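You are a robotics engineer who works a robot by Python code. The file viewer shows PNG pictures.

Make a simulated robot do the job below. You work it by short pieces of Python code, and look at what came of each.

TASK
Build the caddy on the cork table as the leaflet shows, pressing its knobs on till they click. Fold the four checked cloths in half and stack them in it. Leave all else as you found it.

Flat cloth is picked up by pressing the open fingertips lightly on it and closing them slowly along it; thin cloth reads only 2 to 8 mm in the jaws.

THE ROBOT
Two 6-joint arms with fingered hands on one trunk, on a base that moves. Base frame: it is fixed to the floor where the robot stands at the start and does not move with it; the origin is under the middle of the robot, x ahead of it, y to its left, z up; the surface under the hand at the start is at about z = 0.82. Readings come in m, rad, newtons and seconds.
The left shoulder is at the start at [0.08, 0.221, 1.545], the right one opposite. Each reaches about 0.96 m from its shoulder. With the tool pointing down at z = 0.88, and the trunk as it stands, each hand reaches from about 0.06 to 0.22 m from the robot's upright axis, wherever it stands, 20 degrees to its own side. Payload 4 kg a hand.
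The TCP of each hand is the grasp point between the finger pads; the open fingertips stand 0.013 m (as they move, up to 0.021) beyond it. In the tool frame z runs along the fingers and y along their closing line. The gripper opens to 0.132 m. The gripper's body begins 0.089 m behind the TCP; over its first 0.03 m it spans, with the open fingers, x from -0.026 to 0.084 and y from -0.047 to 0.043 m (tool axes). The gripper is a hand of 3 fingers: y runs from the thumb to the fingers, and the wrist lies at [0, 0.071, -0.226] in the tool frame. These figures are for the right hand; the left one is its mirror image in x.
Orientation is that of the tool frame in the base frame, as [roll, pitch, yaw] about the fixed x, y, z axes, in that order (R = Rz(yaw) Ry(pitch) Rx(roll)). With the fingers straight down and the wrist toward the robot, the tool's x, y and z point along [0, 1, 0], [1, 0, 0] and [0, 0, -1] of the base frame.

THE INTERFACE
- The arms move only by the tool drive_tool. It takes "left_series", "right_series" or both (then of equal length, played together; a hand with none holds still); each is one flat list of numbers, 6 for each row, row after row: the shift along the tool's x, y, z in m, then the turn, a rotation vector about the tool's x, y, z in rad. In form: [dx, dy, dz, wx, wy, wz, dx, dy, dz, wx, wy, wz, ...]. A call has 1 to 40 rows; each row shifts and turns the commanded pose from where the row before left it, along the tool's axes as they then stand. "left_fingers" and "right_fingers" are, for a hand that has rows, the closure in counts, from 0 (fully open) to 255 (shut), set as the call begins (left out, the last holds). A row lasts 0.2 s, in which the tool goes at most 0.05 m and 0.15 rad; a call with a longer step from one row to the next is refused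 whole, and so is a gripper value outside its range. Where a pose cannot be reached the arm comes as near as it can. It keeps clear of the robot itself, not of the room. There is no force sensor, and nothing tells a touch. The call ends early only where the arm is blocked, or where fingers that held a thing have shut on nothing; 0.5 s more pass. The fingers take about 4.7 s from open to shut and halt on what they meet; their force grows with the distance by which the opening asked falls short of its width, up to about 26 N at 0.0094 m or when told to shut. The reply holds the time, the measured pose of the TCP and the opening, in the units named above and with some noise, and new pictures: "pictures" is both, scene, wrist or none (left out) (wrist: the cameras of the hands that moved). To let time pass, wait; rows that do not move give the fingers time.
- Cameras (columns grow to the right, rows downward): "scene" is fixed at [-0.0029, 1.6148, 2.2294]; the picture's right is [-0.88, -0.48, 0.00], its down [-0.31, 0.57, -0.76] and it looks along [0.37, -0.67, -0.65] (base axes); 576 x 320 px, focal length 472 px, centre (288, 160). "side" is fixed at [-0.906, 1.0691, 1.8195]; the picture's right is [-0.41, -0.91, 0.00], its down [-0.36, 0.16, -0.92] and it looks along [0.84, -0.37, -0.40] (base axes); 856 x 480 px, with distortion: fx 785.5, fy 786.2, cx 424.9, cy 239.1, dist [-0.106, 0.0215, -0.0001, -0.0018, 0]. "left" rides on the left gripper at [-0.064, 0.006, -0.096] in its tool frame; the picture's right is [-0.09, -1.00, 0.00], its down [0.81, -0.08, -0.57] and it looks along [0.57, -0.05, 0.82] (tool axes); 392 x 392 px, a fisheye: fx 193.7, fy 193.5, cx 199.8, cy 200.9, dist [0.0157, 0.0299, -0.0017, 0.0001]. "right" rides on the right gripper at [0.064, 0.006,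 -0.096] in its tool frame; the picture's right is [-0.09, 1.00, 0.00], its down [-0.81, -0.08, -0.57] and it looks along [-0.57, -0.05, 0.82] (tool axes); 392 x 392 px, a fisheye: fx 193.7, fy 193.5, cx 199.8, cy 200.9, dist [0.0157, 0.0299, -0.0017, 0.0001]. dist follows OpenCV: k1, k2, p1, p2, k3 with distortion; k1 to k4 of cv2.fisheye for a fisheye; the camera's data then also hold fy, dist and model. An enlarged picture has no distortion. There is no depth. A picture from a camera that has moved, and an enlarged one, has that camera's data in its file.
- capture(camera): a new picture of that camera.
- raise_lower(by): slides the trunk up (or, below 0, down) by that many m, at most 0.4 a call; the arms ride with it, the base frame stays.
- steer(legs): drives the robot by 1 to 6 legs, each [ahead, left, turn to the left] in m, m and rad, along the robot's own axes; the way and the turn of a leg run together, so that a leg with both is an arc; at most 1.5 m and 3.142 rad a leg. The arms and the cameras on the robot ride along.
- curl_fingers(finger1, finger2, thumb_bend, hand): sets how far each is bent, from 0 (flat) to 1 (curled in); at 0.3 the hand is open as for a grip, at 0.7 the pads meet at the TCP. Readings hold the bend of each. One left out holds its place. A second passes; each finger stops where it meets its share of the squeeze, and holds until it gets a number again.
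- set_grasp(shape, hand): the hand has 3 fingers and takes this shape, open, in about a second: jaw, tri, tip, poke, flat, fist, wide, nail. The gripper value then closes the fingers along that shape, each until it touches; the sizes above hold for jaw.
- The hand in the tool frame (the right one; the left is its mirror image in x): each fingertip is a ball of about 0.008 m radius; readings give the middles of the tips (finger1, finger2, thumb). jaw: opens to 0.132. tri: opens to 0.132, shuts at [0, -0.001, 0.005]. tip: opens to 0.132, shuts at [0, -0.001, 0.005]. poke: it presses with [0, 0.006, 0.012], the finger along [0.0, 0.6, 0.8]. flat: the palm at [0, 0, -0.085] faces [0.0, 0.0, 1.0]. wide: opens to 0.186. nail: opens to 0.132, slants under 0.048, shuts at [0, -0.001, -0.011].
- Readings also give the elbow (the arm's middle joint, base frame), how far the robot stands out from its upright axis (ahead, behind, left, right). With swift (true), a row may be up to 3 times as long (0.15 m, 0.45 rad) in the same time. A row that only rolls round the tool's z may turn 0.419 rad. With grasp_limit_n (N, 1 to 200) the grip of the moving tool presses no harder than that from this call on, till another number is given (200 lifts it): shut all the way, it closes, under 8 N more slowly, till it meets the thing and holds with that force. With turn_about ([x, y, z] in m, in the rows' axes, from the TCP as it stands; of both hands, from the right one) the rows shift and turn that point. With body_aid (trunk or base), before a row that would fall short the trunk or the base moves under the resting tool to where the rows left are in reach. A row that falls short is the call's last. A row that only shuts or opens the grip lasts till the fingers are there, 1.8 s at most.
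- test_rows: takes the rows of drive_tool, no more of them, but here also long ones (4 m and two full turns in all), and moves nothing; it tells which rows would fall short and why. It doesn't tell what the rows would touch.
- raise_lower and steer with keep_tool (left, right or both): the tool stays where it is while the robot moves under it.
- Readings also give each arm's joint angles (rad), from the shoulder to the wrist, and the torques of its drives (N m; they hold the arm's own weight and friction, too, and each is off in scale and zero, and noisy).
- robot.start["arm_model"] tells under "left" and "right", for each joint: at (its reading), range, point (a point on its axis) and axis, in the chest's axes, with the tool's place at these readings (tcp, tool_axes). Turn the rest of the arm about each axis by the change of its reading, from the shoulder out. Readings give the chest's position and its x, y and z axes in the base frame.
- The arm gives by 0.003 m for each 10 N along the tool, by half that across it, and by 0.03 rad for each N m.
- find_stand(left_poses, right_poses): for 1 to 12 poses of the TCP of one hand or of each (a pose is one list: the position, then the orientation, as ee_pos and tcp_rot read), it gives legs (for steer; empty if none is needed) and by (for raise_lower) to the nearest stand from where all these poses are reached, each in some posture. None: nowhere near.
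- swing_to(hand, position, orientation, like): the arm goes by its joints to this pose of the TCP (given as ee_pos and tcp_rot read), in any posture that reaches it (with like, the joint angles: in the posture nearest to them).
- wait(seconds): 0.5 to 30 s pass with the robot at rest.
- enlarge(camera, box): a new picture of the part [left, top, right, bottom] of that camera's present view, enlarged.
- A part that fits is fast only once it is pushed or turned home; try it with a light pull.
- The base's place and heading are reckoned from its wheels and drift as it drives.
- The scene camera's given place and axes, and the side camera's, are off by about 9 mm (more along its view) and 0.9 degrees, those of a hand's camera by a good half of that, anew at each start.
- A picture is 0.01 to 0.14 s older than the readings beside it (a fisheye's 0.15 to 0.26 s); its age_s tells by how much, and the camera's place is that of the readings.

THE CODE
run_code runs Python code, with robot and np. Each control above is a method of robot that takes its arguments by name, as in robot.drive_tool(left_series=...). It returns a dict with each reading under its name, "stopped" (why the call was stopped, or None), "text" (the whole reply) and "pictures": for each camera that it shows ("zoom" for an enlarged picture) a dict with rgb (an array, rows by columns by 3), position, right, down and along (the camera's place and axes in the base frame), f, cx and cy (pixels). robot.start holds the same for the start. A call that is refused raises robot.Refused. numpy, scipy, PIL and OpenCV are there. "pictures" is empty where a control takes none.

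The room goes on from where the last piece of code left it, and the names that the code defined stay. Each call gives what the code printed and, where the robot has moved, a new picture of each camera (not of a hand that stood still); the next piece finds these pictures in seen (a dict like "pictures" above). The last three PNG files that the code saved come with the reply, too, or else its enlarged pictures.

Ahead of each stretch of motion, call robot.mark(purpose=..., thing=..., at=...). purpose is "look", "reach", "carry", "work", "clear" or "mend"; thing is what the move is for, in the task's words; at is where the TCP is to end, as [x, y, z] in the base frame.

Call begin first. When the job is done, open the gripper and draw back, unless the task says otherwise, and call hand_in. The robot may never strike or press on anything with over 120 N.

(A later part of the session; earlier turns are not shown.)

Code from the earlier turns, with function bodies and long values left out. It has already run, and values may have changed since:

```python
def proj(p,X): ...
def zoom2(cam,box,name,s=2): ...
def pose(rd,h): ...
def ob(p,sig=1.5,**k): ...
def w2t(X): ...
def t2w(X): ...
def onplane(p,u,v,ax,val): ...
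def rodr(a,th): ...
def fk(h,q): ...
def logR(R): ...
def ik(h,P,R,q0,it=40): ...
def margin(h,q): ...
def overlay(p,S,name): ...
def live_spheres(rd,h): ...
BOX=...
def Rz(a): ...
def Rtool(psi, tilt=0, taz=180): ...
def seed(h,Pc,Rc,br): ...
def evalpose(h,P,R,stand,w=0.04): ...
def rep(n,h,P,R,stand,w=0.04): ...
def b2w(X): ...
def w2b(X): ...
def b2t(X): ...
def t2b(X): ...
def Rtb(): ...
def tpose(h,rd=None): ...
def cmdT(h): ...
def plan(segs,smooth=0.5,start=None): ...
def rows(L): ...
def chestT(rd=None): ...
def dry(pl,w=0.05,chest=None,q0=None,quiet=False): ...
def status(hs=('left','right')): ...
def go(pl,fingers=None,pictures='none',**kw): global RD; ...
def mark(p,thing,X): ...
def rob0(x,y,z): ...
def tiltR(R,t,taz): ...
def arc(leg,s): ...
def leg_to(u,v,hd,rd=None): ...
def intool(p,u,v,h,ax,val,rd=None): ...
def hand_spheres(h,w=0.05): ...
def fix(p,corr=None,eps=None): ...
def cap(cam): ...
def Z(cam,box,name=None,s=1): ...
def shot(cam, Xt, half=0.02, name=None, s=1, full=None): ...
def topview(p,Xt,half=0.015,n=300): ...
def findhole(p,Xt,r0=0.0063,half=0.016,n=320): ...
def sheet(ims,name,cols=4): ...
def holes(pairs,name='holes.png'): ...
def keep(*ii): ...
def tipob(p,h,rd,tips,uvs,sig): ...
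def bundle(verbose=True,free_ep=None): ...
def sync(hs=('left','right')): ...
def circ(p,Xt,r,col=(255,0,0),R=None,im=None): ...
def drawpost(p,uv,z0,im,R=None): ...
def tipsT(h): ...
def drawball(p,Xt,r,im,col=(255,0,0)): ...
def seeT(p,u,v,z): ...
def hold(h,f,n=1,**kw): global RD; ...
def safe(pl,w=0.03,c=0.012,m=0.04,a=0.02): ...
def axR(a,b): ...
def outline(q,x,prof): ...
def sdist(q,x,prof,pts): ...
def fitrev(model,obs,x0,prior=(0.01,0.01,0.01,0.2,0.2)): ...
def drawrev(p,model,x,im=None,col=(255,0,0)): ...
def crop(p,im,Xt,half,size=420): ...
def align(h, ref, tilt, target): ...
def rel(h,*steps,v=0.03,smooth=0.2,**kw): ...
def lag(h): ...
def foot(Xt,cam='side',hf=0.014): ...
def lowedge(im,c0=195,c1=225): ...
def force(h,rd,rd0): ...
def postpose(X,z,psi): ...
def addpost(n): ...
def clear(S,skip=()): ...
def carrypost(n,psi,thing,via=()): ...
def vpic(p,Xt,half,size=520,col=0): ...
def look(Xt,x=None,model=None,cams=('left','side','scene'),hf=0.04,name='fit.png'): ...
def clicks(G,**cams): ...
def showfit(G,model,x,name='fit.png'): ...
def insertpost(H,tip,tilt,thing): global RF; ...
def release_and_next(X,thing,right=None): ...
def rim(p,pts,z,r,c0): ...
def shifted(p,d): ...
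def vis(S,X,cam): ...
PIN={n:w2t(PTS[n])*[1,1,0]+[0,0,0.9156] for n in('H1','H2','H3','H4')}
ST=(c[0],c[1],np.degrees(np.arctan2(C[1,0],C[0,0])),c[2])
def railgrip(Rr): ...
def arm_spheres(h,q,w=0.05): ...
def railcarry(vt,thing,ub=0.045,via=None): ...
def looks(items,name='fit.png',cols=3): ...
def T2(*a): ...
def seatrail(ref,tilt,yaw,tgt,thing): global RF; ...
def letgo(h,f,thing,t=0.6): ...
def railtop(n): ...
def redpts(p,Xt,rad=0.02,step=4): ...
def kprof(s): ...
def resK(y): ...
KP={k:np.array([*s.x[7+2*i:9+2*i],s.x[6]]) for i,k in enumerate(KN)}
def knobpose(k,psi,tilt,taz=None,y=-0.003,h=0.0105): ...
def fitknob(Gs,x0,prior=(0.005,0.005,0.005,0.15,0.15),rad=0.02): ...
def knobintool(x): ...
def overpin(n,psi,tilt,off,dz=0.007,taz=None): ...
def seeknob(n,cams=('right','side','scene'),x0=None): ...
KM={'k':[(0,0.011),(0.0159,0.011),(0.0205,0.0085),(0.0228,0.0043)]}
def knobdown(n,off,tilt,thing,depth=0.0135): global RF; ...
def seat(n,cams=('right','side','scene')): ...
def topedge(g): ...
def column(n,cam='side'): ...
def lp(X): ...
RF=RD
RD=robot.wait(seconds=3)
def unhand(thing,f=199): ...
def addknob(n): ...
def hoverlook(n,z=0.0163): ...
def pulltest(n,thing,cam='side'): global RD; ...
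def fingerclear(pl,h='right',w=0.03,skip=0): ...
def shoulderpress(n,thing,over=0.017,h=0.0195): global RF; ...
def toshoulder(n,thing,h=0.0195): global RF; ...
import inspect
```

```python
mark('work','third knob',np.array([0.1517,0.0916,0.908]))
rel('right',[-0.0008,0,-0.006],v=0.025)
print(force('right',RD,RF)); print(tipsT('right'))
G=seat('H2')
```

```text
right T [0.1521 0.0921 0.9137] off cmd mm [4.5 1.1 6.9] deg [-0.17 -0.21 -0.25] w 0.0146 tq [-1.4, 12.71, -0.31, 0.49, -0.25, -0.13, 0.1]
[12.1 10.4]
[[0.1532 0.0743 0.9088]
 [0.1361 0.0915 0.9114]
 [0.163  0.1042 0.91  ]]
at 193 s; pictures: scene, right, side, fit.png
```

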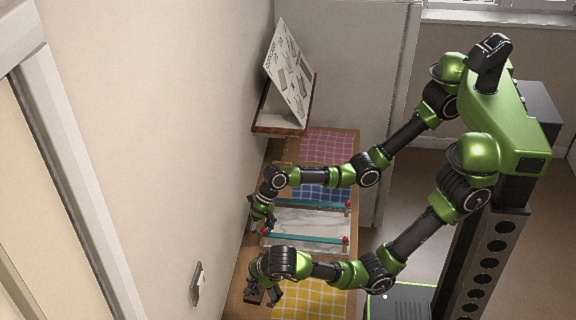

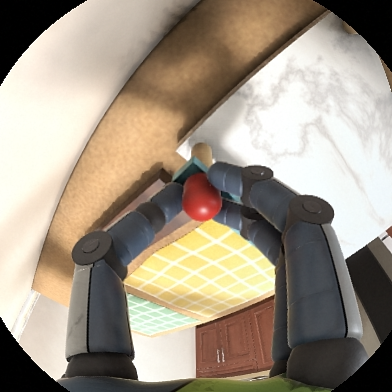

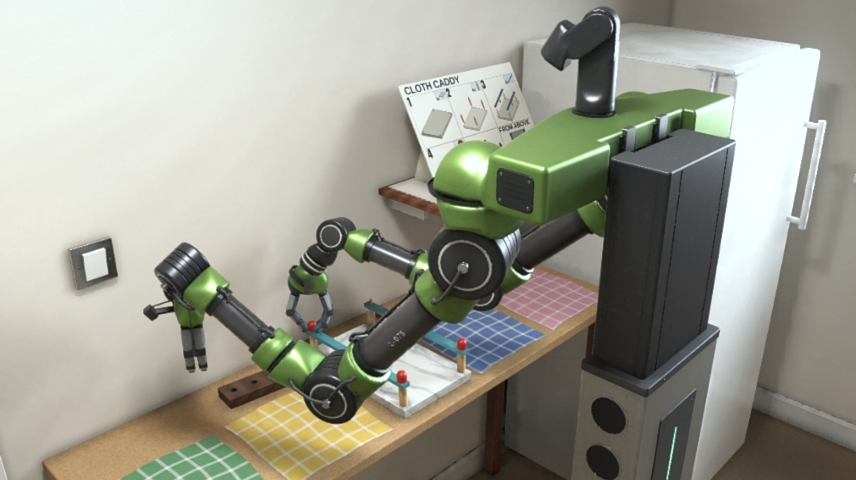

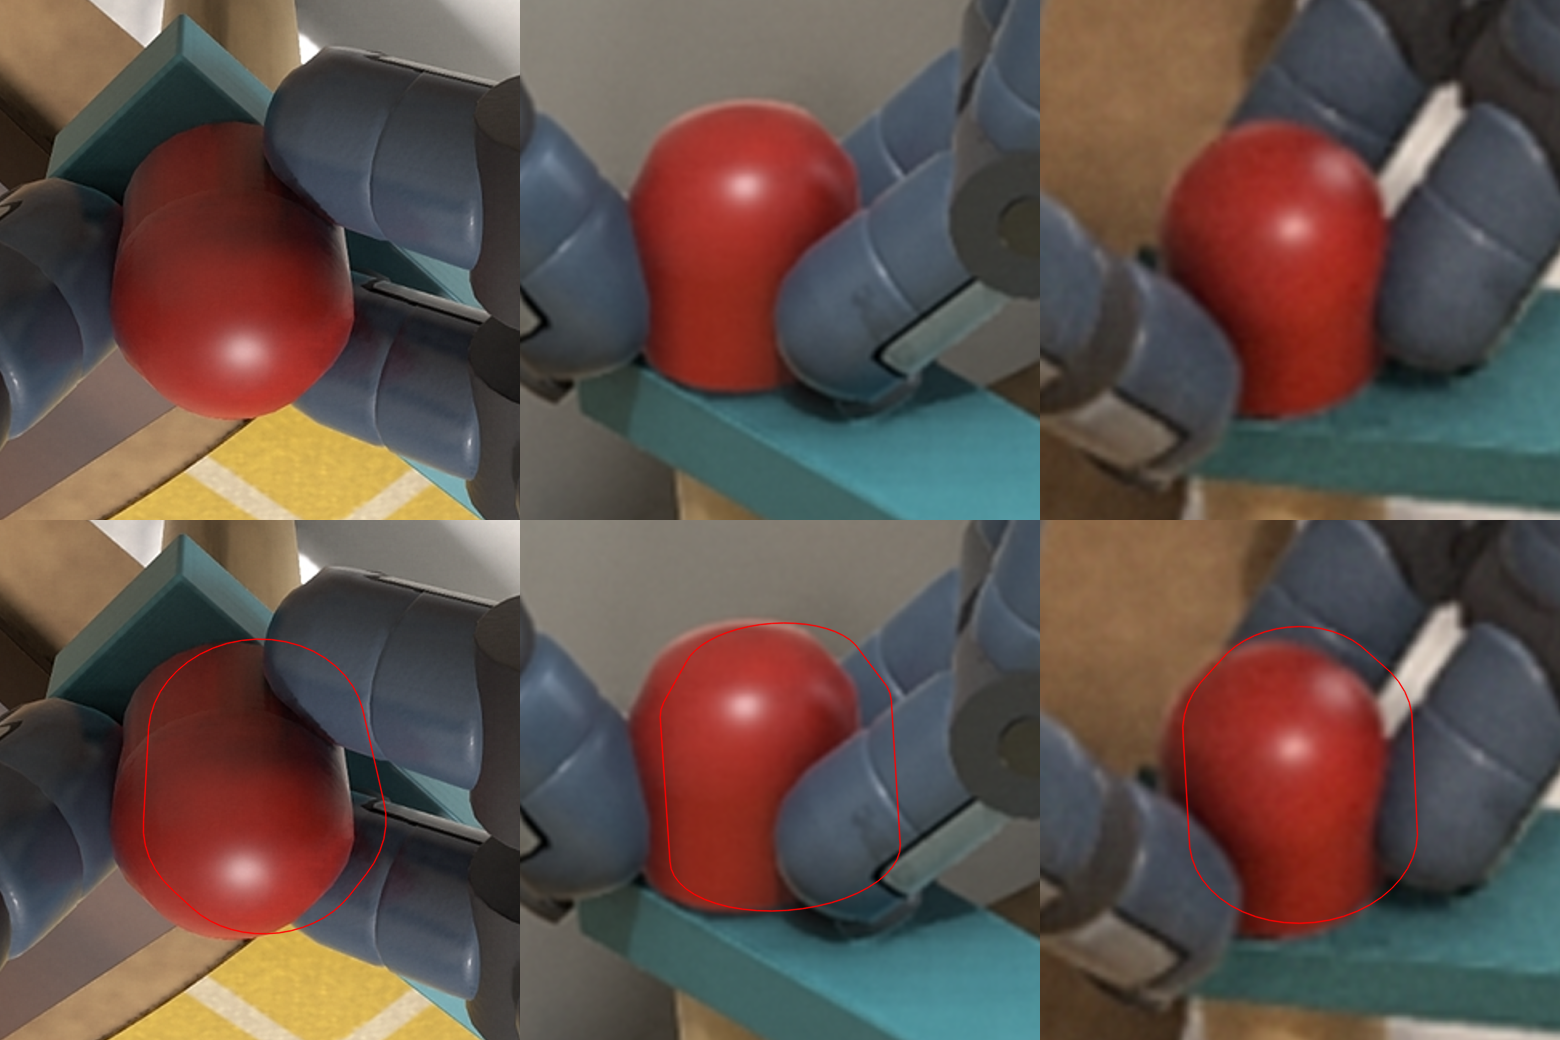

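```python
c0=column('H2','side'); up=lag('right')[2]+0.0008+0.005
mark('work','third knob (light pull)',cmdT('right')[0]+[0,0,up])
rel('right',[-0.0005,-0.0012,up],v=0.035); c1=column('H2','side'); RD=robot.wait(seconds=2.0); c2=column('H2','side')
sheet([c0,c1,c2],'fit.png',3); print(tipsT('right'))
```

```text
right T [0.1499 0.0897 0.9185] off cmd mm [ 2.8 -0.1 -1. ] deg [-0.31  0.07 -0.13] w 0.0128 tq [-1.3, 23.37, -0.28, 5.73, 0.06, 0.83, 0.14]
[[0.1516 0.072  0.9133]
 [0.1342 0.0888 0.9146]
 [0.1602 0.1012 0.9152]]
at 197 s; pictures: scene, right, side, fit.png
```

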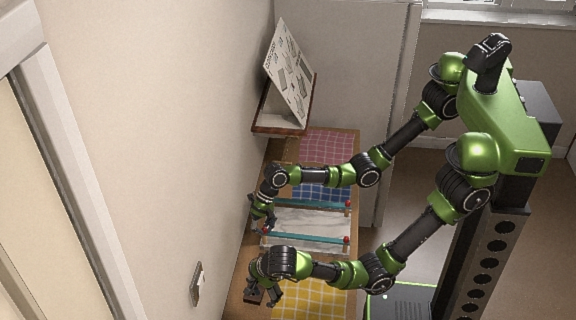

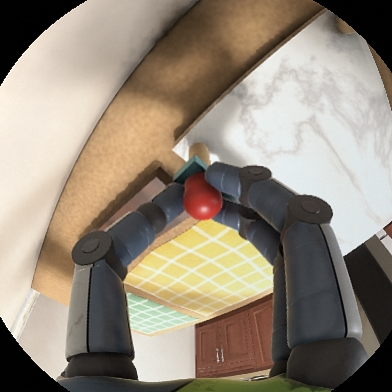

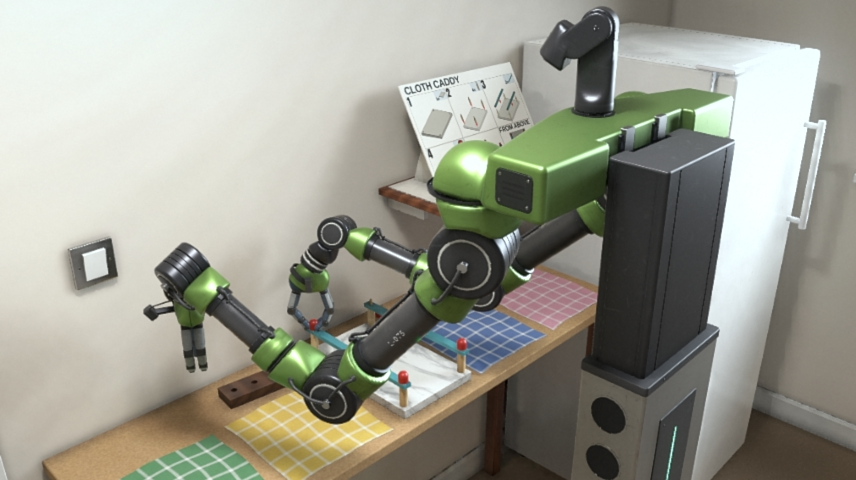

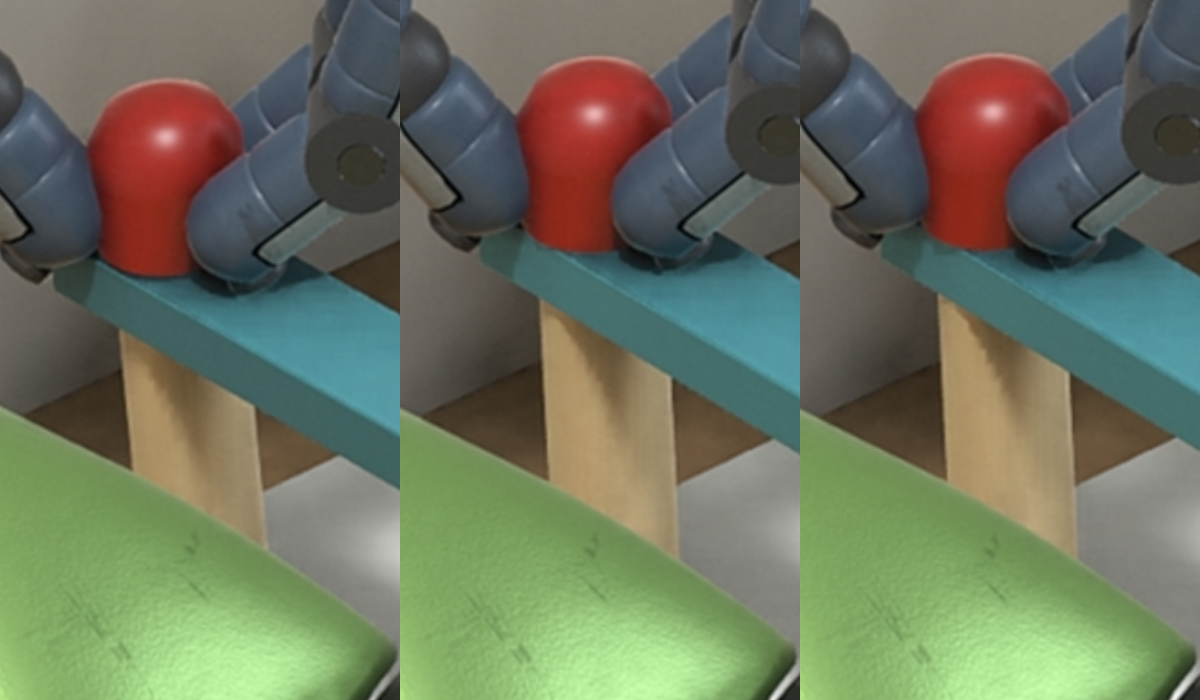

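```python
mark('work','third knob',cmdT('right')[0]+[0,0,-0.0085])
rel('right',[0,0.0005,-0.0085],v=0.03); print(force('right',RD,RF))
unhand('third knob'); addknob('H2')
print(RD['right_width'],tipsT('right'))
G=seat('H2')
```

```text
right T [0.1505 0.0904 0.9146] off cmd mm [3.3 0.1 3.6] deg [-0.14 -0.08 -0.19] w 0.0134 tq [-1.29, 18.14, -0.26, 3.21, -0.07, 0.54, 0.12]
[4.  3.6]
right T [0.1498 0.0906 0.9175] off cmd mm [ 2.7  0.3 -0.1] deg [-0.31  0.07 -0.24] w 0.0316 tq [-1.43, 20.54, -0.35, 5.11, -0.02, 0.38, 0.13]
0.0316 [[0.144  0.0651 0.9128]
 [0.1235 0.078  0.9129]
 [0.1641 0.1088 0.9135]]
at 200 s; pictures: scene, right, side, fit.png
```

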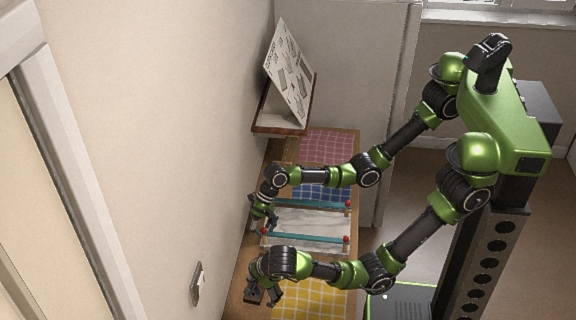

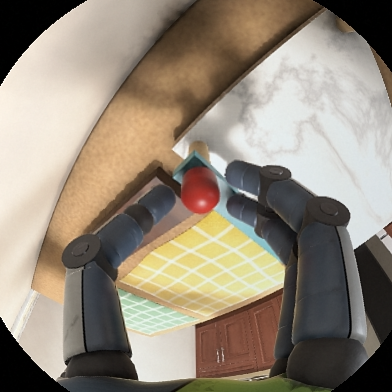

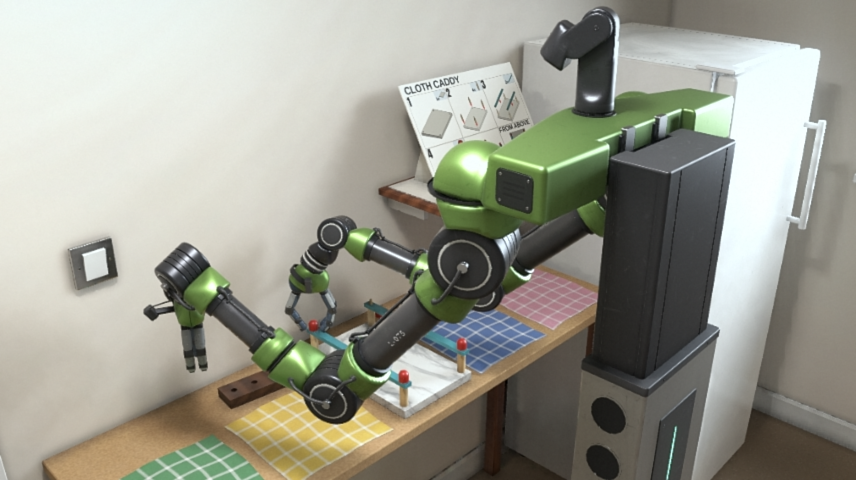

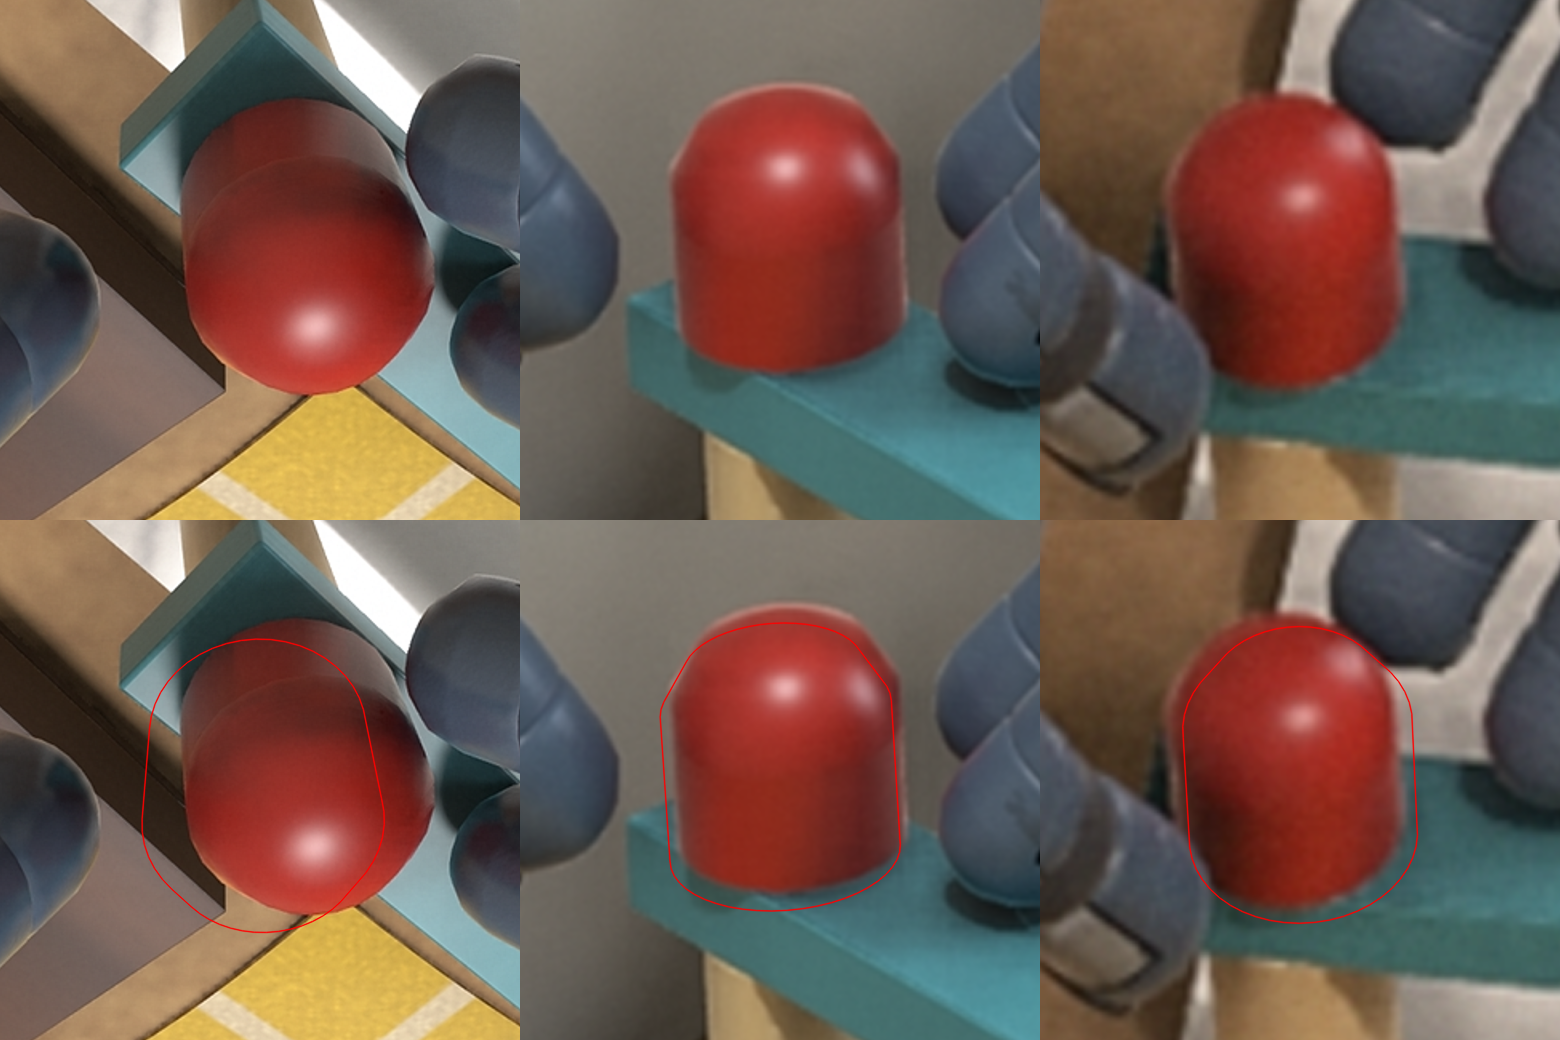

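```python
Gs=[G[c] for c in G]
x=fitknob(Gs,np.r_[PIN['H2'][:2]+[0.001,-0.003],0.9036,0,0]); print(np.round(x,4),PIN)
ims=[]
for cam in('side','scene'):
    g=shot(cam,np.array([0,0,0.86]),0.22,s=1); ims.append(crop(g,g['rgb'],np.array([0,0,0.86]),0.21,780))
sheet(ims,'fit.png',2)
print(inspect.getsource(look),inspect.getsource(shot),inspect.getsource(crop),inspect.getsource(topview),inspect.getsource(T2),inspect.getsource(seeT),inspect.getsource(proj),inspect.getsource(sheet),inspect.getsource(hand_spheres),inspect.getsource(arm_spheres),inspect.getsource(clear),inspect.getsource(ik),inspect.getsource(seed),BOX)
```

```text
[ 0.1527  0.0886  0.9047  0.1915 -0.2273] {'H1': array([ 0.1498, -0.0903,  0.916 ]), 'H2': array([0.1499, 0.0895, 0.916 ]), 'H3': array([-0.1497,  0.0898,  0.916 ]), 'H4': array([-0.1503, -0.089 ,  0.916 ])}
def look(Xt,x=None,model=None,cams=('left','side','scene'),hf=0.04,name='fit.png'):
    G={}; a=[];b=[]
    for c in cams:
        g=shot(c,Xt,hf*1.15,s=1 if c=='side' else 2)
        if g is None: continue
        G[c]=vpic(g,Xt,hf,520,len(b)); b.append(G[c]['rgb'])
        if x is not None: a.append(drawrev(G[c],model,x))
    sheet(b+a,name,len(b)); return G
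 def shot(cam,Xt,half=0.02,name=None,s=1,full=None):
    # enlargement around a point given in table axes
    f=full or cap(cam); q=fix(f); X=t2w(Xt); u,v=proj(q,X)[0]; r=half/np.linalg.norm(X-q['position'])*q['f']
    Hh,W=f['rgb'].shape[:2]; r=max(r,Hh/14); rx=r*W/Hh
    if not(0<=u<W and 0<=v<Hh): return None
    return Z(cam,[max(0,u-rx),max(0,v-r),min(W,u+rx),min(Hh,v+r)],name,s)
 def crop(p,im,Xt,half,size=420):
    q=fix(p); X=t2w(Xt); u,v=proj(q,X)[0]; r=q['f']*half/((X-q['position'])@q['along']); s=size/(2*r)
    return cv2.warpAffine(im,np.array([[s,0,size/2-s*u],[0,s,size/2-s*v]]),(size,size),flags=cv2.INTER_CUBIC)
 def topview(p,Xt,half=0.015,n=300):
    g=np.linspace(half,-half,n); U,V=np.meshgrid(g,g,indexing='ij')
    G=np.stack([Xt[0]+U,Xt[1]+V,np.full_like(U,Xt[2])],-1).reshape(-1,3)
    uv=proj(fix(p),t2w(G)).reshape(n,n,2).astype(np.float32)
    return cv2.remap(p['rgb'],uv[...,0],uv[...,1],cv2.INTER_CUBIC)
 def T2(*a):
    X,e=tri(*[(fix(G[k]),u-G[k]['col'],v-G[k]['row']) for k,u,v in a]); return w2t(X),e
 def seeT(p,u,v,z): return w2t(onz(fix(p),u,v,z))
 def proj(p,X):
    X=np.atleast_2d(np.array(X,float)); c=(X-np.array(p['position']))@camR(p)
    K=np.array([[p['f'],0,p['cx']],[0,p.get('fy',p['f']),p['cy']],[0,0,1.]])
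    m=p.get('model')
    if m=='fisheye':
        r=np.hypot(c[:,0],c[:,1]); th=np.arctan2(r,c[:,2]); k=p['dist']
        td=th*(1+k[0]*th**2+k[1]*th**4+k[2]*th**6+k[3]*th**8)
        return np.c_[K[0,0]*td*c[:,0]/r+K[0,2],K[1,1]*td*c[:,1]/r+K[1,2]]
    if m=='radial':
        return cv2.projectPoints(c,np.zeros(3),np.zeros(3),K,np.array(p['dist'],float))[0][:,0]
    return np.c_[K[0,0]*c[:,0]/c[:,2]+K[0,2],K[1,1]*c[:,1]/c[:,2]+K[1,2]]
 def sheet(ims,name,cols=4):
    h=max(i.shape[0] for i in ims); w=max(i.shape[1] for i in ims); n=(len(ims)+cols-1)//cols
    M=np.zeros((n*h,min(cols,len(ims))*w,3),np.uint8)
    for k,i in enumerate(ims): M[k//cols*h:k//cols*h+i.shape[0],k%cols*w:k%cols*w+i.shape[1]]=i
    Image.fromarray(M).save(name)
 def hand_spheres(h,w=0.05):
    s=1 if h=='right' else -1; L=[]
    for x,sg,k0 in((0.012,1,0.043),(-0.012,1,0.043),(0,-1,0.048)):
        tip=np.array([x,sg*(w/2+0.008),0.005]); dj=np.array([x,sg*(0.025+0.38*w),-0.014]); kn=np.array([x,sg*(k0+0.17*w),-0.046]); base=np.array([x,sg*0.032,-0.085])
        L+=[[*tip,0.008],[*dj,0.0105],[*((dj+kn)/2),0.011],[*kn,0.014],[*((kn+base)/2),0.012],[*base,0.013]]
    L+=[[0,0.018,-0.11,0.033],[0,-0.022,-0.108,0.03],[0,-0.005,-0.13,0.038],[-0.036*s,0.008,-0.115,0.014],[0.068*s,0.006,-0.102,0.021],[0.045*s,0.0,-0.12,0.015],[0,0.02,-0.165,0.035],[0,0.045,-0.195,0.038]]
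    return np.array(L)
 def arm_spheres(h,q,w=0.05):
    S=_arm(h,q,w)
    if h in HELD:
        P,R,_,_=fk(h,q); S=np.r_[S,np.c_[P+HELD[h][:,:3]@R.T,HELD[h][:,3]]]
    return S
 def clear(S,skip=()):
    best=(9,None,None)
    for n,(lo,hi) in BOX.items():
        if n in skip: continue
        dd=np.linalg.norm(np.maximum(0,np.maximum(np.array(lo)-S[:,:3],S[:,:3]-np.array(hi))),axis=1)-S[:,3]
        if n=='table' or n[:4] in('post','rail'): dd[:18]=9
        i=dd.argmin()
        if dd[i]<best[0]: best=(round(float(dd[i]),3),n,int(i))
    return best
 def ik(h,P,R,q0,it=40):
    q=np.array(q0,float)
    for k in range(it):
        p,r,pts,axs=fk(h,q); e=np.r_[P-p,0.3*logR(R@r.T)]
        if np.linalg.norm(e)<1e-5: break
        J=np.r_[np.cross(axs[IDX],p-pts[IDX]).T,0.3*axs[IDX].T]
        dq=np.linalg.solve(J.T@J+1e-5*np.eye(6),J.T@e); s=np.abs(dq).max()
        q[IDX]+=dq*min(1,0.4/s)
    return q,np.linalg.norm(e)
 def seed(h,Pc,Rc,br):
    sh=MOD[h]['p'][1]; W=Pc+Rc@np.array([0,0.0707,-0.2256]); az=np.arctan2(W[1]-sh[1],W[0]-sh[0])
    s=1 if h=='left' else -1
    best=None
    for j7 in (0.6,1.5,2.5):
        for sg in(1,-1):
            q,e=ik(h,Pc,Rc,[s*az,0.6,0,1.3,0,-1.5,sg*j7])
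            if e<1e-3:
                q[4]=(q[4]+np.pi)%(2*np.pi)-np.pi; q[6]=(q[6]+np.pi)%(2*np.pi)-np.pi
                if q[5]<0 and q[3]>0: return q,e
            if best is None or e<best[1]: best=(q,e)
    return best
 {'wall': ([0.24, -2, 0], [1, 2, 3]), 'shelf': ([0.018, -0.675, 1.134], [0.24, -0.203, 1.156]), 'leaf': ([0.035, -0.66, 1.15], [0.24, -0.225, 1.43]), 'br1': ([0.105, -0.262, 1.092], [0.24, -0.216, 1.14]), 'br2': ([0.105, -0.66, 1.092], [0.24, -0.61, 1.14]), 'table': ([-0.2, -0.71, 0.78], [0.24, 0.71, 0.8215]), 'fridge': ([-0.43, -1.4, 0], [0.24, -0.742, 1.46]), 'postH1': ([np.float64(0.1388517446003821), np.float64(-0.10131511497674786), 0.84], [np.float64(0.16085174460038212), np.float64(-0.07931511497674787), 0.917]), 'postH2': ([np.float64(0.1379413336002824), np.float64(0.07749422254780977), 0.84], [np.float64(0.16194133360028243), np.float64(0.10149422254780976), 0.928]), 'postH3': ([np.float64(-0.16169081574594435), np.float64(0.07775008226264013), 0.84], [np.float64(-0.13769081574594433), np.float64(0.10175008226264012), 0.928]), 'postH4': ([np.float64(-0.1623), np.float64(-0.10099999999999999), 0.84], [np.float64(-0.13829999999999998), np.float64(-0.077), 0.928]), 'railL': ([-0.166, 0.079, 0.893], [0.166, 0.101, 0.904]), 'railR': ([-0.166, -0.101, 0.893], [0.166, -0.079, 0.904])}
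at 200 s; pictures: fit.png
```

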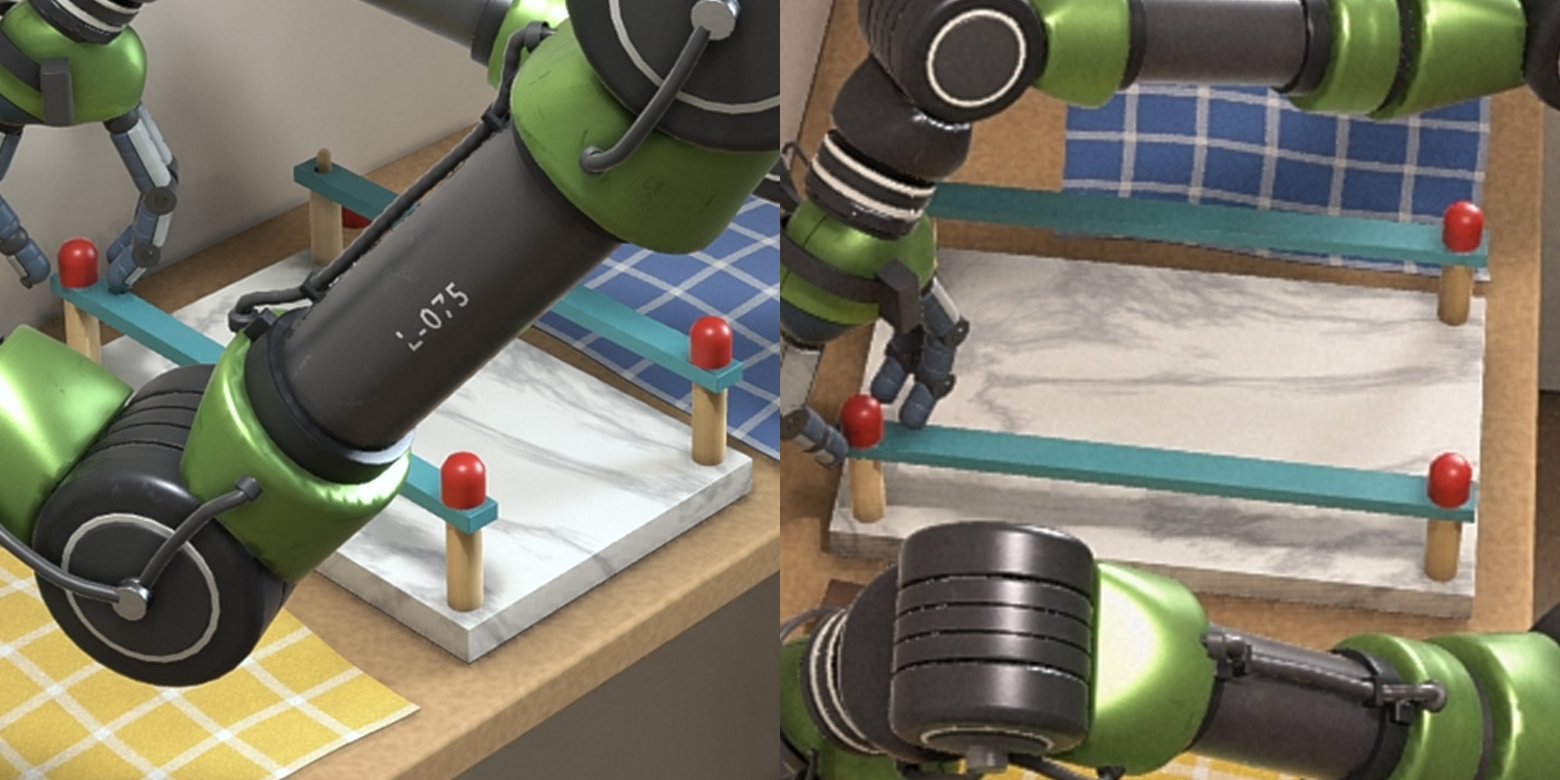

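```python
obs=clicks(G,right=dict(k=[(260,99),(183,200),(187,290),(315,394),(434,275),(370,125),(240,372),(400,347)]),side=dict(k=[(785,83),(671,180),(679,320),(785,373),(907,310),(901,170)]),scene=dict(k=[(1280,93),(1167,200),(1173,290),(1280,389),(1404,290),(1394,190)]))
print(fitrev(KM,obs,np.r_[PIN['H2'][:2],0.9036,0,0]))
```

```text
rms mm 1.63
[ 0.1517  0.0868  0.9043 -0.0312 -0.0712]
at 200 s; pictures: none, as the robot has not moved
```

```python
obs=clicks(G,side=dict(k=[(785,83),(671,180),(679,320),(785,373),(907,310),(901,170)]),scene=dict(k=[(1280,93),(1167,200),(1173,290),(1280,389),(1404,290),(1394,190)]))
print(fitrev(KM,obs,np.r_[PIN['H2'][:2],0.9036,0,0],prior=(0.01,0.01,0.01,0.04,0.04)))
P0,R0=cmdT('right'); print(ST, np.round(RD['right_joint angles'],2))
for psi,tilt in((100,8),(105,10),(110,10),(95,10),(100,14),(115,12)):
    Pk,Rk=knobpose('K1',psi,tilt,taz=180,y=0.002,h=0.0135)
    S=rep(f'{psi},{tilt}','right',Pk,Rk,ST,0.031)
    hs=hand_spheres('right',0.031); X=Pk+hs[:,:3]@Rk.T
    print('  max u',np.round((X[:,0]+hs[:,3]).max(),3), 'min z',np.round((X[:,2]-hs[:,3]).min(),4),'fingers',fingerclear({'right':[(Pk,Rk)]},w=0.031))
```

```text
rms mm 0.34
[0.1517 0.0871 0.9032 0.0194 0.0202]
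(np.float64(-0.52828417997066), np.float64(0.0005934132510576242), np.float64(-0.019999582628582008), np.float64(1.3396999999999997)) [-0.43  0.71  0.    1.16  0.3  -1.25  2.71]
100,8     right  e=0.000 q=[-0.21  0.74  0.85 -0.73 -1.51 -1.47] mg=0.50 (0.006, 'wall', 21)
fingers to caddy (0.007, 'postH1', 0)
  max u 0.234 min z 0.8234 fingers 0.007
105,10    right  e=0.000 q=[-0.21  0.69  0.94 -0.74 -1.45 -1.54] mg=0.55 (0.012, 'wall', 21)
fingers to caddy (0.006, 'postH1', 0)
  max u 0.228 min z 0.8226 fingers 0.006
110,10    right  e=0.000 q=[-0.21  0.66  0.98 -0.74 -1.41 -1.62] mg=0.60 (0.013, 'wall', 21)
fingers to caddy (0.007, 'postH1', 0)
  max u 0.227 min z 0.8223 fingers 0.007
95,10     right  e=0.000 q=[-0.21  0.74  0.86 -0.73 -1.54 -1.38] mg=0.47 (0.01, 'wall', 21)
fingers to caddy (0.008, 'postH1', 0)
  max u 0.23 min z 0.8232 fingers 0.008
100,14    right  e=0.000 q=[-0.22  0.65  0.99 -0.75 -1.48 -1.43] mg=0.53 (0.019, 'wall', 21)
fingers to caddy (0.005, 'postH1', 0)
  max u 0.221 min z 0.8218 fingers 0.005
115,12    right  e=0.000 q=[-0.21  0.62  1.05 -0.74 -1.35 -1.68] mg=0.66 (0.012, 'wall', 15)
fingers to caddy (0.008, 'postH1', 0)
  max u 0.228 min z 0.8214 fingers 0.008
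at 200 s; pictures: none, as the robot has not moved
```

```python
print(KM, KP)
Pk,Rk=knobpose('K1',100,10,taz=180,y=0.002,h=0.0135); Pk=Pk-[0.002,0,0.0007]
def path1(z1=0.975,t1=25,t2=32,t3=25):
    return plan([dict(right=(P0+[0,0,0.036],R0),v=0.08),
      dict(right=([0.135,0.06,z1],Rtool(-105,8,180))),
      dict(right=([0.12,0.02,z1],Rtool(-55,t1,180))),
      dict(right=([0.12,-0.03,z1],Rtool(0,t2,180))),
      dict(right=([0.15,-0.09,z1],Rtool(55,t3,180))),
      dict(right=([0.19,-0.15,0.955],Rtool(95,13,180))),
      dict(right=(Pk+[0,0,0.075],Rk),v=0.12),
      dict(right=(Pk+[0,0,0.035],Rk),v=0.08)],0.4)
pl=path1(); dry(pl,0.031); fingerclear(pl,w=0.031,skip=3)
```

```text
{'k': [(0, 0.011), (0.0159, 0.011), (0.0205, 0.0085), (0.0228, 0.0043)]} {'K1': array([ 0.202 , -0.1606,  0.8211]), 'K2': array([ 0.1446, -0.1903,  0.8211]), 'K3': array([ 0.1404, -0.2684,  0.8211]), 'K4': array([ 0.1806, -0.2951,  0.8211])}
right rows 38 margin (-0.32, 'j', 6, 23) clear (0.013, 'wall', 21, 35) err 0 dq 0.19 end [-0.21  0.69  1.04 -0.73 -1.58 -1.54]
between arms (0.243, 15, 19, 2)
fingers to caddy (0.005, 'postH1', 37)
at 200 s; pictures: none, as the robot has not moved
```

```python
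for u in(0.1,0.14,0.17):
  for t in(30,40,50,60):
    out=[]
    for psi in(-70,-35,0,35,70):
        q,e,S=evalpose('right',[u,-0.02,0.965],Rtool(psi,t,180),ST,0.031); out.append((round(float(q[5]),2),clear(S)[0]))
    print(u,t,out)
```

```text
0.1 30 [(-1.72, 0.069), (-2.07, 0.072), (-2.3, 0.077), (-2.31, 0.078), (-2.1, 0.073)]
0.1 40 [(-1.58, 0.064), (-1.94, 0.066), (-2.17, 0.068), (-2.19, 0.07), (-1.99, 0.065)]
0.1 50 [(-1.4, 0.067), (-1.78, 0.062), (-2.01, 0.062), (-2.04, 0.062), (-1.86, 0.06)]
0.1 60 [(-1.19, 0.065), (-1.58, 0.065), (-1.82, 0.063), (-1.87, 0.063), (-1.73, 0.06)]
0.14 30 [(-1.68, 0.065), (-2.02, 0.064), (-2.23, 0.065), (-2.23, 0.064), (-2.03, 0.073)]
0.14 40 [(-1.54, 0.062), (-1.9, 0.069), (-2.11, 0.07), (-2.12, 0.069), (-1.93, 0.069)]
0.14 50 [(-1.38, 0.057), (-1.74, 0.059), (-1.96, 0.065), (-1.98, 0.064), (-1.81, 0.055)]
0.14 60 [(-1.18, 0.053), (-1.55, 0.054), (-1.78, 0.053), (-1.81, 0.052), (-1.68, 0.049)]
0.17 30 [(-1.65, 0.043), (-1.97, 0.034), (-2.16, 0.035), (-2.17, 0.034), (-1.98, 0.043)]
0.17 40 [(-1.52, 0.044), (-1.86, 0.039), (-2.06, 0.04), (-2.06, 0.039), (-1.88, 0.044)]
0.17 50 [(-1.35, 0.046), (-1.71, 0.041), (-1.91, 0.043), (-1.93, 0.041), (-1.76, 0.046)]
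0.17 60 [(-1.16, 0.047), (-1.52, 0.045), (-1.74, 0.046), (-1.77, 0.045), (-1.63, 0.044)]
at 200 s; pictures: none, as the robot has not moved
```

```python
Pk,Rk=knobpose('K1',100,10,taz=180,y=0.002,h=0.0155); Pk=Pk-[0.002,0,0.0007]
c_,C_=chestT()
def ikT(h,P,R,q0):
    c,C=chestT(); return ik(h,(np.array(P)-c)@C,C.T@R,q0)[0]
def fkT(h,q):
    c,C=chestT(); P,R,_,_=fk(h,q); return c+C@P,C@R
def jsegs(h,qa,qb,Ps,n=10,**kw):
    # orientations from a joint-space blend, positions along the polyline Ps
    Ps=np.array(Ps,float); L=np.r_[0,np.cumsum(np.linalg.norm(np.diff(Ps,axis=0),axis=1))]; L/=L[-1]; out=[]
    for s in np.linspace(0,1,n+1)[1:]:
        _,R=fkT(h,qa+(qb-qa)*s); out.append({h:(np.array([np.interp(s,L,Ps[:,j]) for j in range(3)]),R),**kw})
    return out
Pa=P0+[-0.002,0,0.04]; qa=ikT('right',Pa,R0,RD['right_joint angles'])
Pb=Pk+[-0.004,0,0.125]; qb,_,_=evalpose('right',Pb,Rk,ST); qb=ikT('right',Pb,Rk,qb); print(np.round(qa,2),np.round(qb,2))
segs=[dict(right=(Pa,R0),v=0.09)]+jsegs('right',qa,qb,[Pa,[0.15,0.04,0.975],[0.155,-0.08,0.975],[0.19,-0.14,0.965],Pb],12,w=0.72)+[dict(right=(Pk+[0,0,0.035],Rk),v=0.12)]
pl=plan(segs,0.4); dry(pl,0.031); fingerclear(pl,w=0.031,skip=3)
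for i in range(0,len(pl['right']),3):
    P,R=pl['right'][i]; print(i,np.round(P,3),np.round(R[:,2],2),fingerclear({'right':[(P,R)]},w=0.031) if 0 else '')
```

```text
[-0.43  0.74  0.    1.22  0.3  -1.34  2.73] [-0.21  0.73  0.    1.24 -0.75 -1.76 -1.7 ]
right rows 39 margin (0.2, 'j', 6, 27) clear (0.011, 'br1', 20, 34) err 0 dq 0.17 end [-0.21  0.69  1.04 -0.73 -1.59 -1.54]
between arms (0.229, 54, 49, 11)
fingers to caddy (0.005, 'postH1', 39)
0 [0.147 0.09  0.918] [-0.02  0.   -1.  ] 
3 [0.146 0.089 0.951] [-0.01 -0.01 -1.  ] 
6 [0.147 0.069 0.965] [ 0.18 -0.22 -0.96] 
9 [0.149 0.045 0.972] [ 0.4  -0.39 -0.83] 
12 [0.151 0.021 0.975] [ 0.6  -0.45 -0.66] 
15 [ 0.152 -0.005  0.975] [ 0.77 -0.4  -0.5 ] 
18 [ 0.153 -0.031  0.975] [ 0.87 -0.27 -0.41] 
21 [ 0.154 -0.056  0.975] [ 0.91 -0.1  -0.4 ] 
24 [ 0.158 -0.082  0.974] [ 0.87  0.05 -0.49] 
27 [ 0.169 -0.105  0.971] [ 0.74  0.15 -0.65] 
30 [ 0.183 -0.128  0.967] [ 0.55  0.15 -0.82] 
33 [ 0.193 -0.152  0.965] [ 0.29  0.06 -0.96] 
36 [ 0.198 -0.163  0.923] [ 0.17  0.   -0.98] 
39 [ 0.2   -0.163  0.875] [ 0.17 -0.   -0.98]
at 200 s; pictures: none, as the robot has not moved
```

```python
Pb=Pk+[-0.003,0.004,0.105]; qb=ikT('right',Pb,Rk,qb)
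segs=[dict(right=(Pa,R0),v=0.09)]+jsegs('right',qa,qb,[Pa,[0.15,0.04,0.975],[0.158,-0.08,0.975],[0.19,-0.135,0.96],Pb],12,w=0.72)+[dict(right=(Pk+[0,0,0.035],Rk),v=0.11)]
pl=plan(segs,0.4); fingerclear(pl,w=0.031,skip=3)
if safe(pl,0.031,c=0.01):
    mark('reach','fourth knob',Pk+[0,0,0.035]); go(pl)
    print(lag('right'),tipsT('right'))
    G=look(KP['K1']+[0,0,0.011],np.r_[KP['K1'],0,0],KM,cams=('right','side','scene'),hf=0.04)
```

```text
fingers to caddy (0.005, 'postH1', 39)
right rows 39 margin (0.21, 'j', 6, 26) clear (0.013, 'wall', 21, 38) err 0 dq 0.17 end [-0.21  0.69  1.04 -0.73 -1.59 -1.54]
between arms (0.229, 54, 49, 12)
right T [ 0.2017 -0.1635  0.8752] off cmd mm [ 2.1 -1.   0.3] deg [-0.14 -0.15 -0.27] w 0.0304 tq [-1.55, 21.62, -0.3, 5.5, -0.62, 0.46, 0.17]
[ 0.0021 -0.001   0.0003] [[ 0.187  -0.1428  0.8675]
 [ 0.2109 -0.1401  0.8721]
 [ 0.2069 -0.1863  0.8725]]
at 209 s; pictures: scene, right, side, fit.png
```

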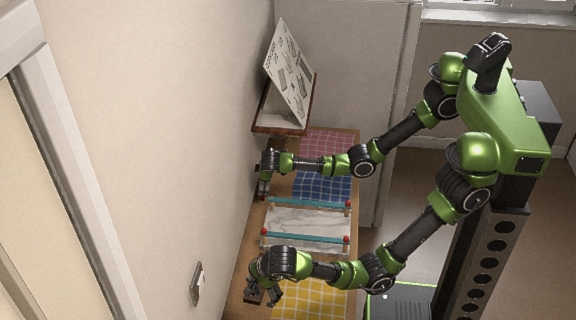

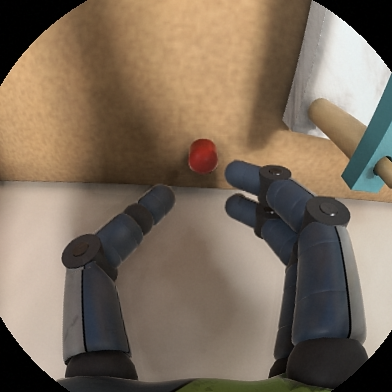

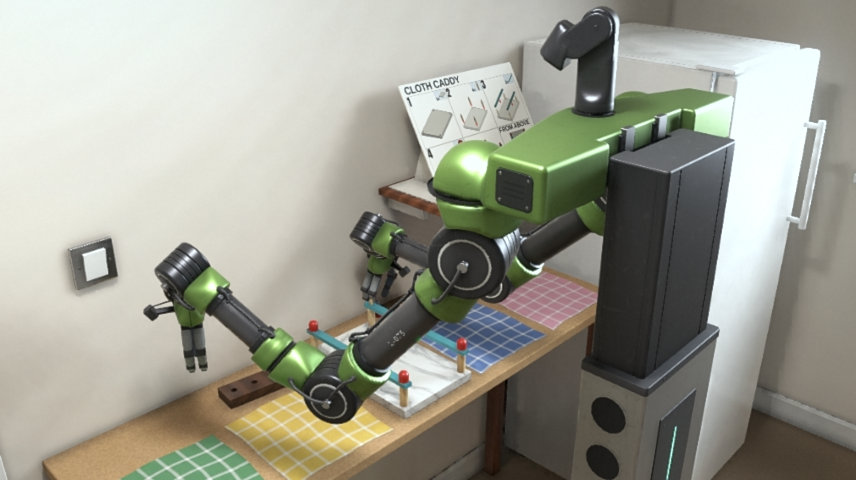

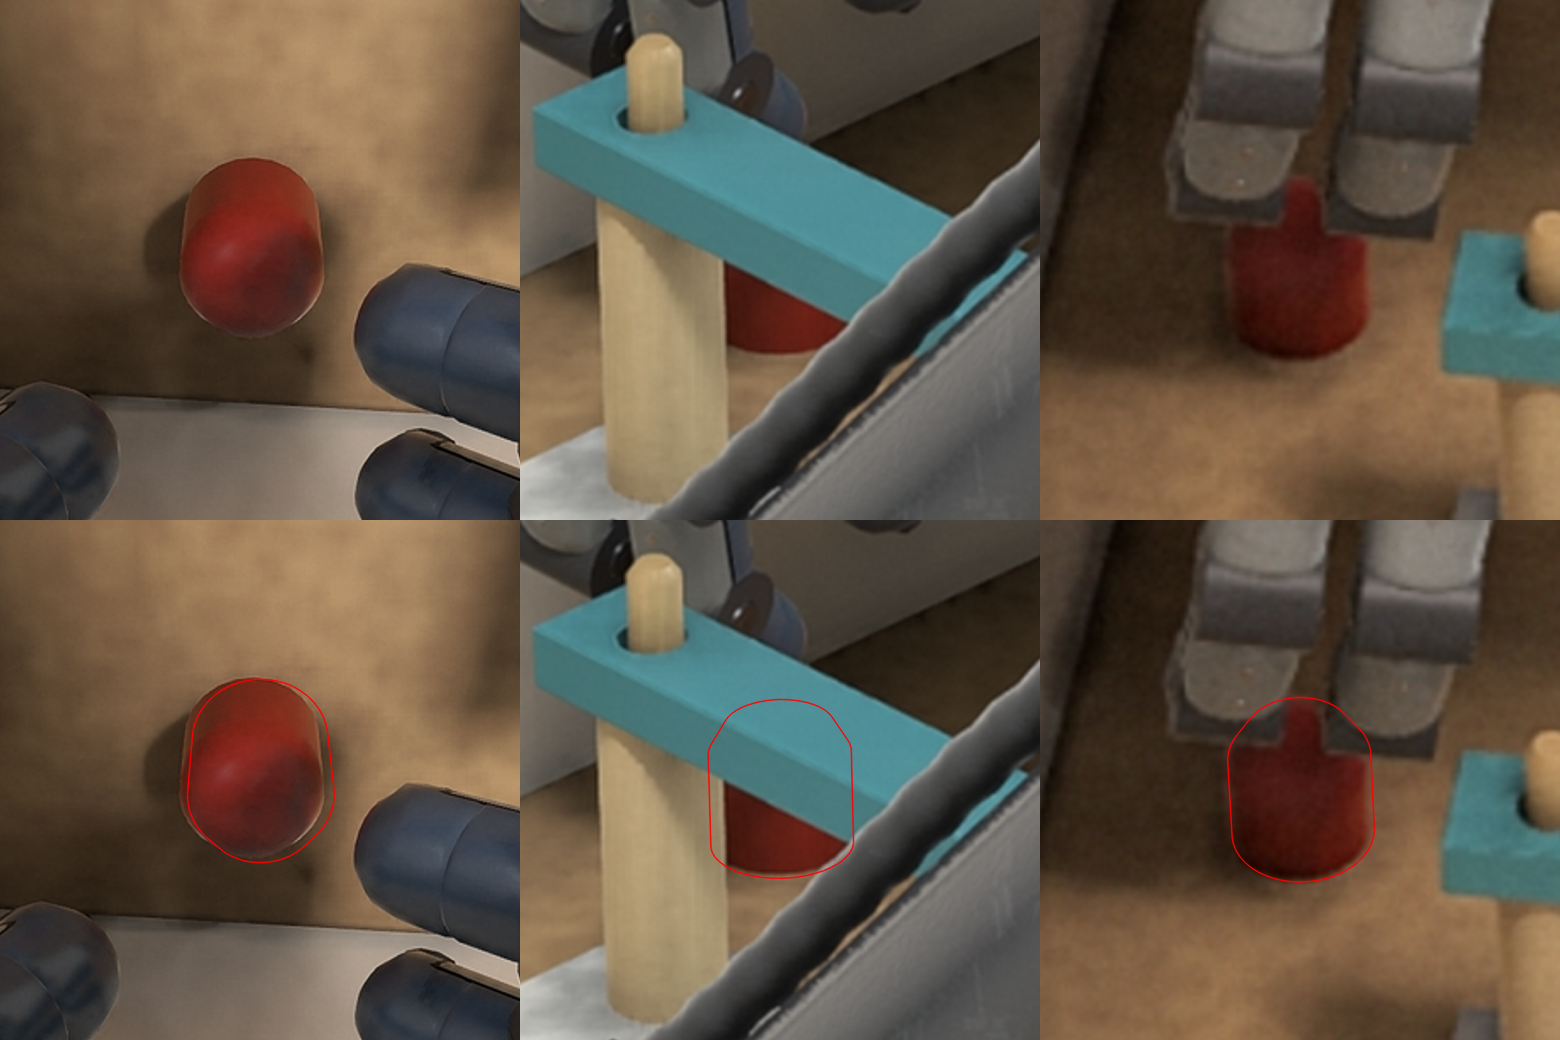

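```python
mark('reach','fourth knob',Pk)
rel('right',[0.0,-0.0003,-0.035],v=0.06); print(tipsT('right'))
hold('right',255); print(tipsT('right'))
P,R=tpose('right'); G=look(KP['K1']+[0,0,0.011],np.r_[KP['K1'],0,0],KM,cams=('right','scene'),hf=0.03)
```

```text
right T [ 0.2017 -0.1641  0.8403] off cmd mm [ 2.1 -1.2  0.4] deg [-0.26 -0.17 -0.29] w 0.0304 tq [-0.98, 21.75, -0.28, 5.52, -0.63, 0.43, 0.18]
[[ 0.187  -0.1434  0.8326]
 [ 0.2109 -0.1406  0.8372]
 [ 0.2069 -0.1868  0.8377]]
right T [ 0.2016 -0.164   0.8407] off cmd mm [ 2.  -1.2  0.8] deg [-0.14 -0.15 -0.27] w 0.0152 tq [-1.06, 21.63, -0.34, 5.73, -0.53, 0.28, 0.1]
[[0.0117, 0.0145, 0.005], [-0.012, 0.015, 0.0051], [0.0002, -0.0132, 0.003]] [0.66, 0.66, 0.66] 211.3
[[ 0.1887 -0.1517  0.8333]
 [ 0.2117 -0.1472  0.8373]
 [ 0.2041 -0.1771  0.8381]]
at 211 s; pictures: scene, right, side, fit.png
```

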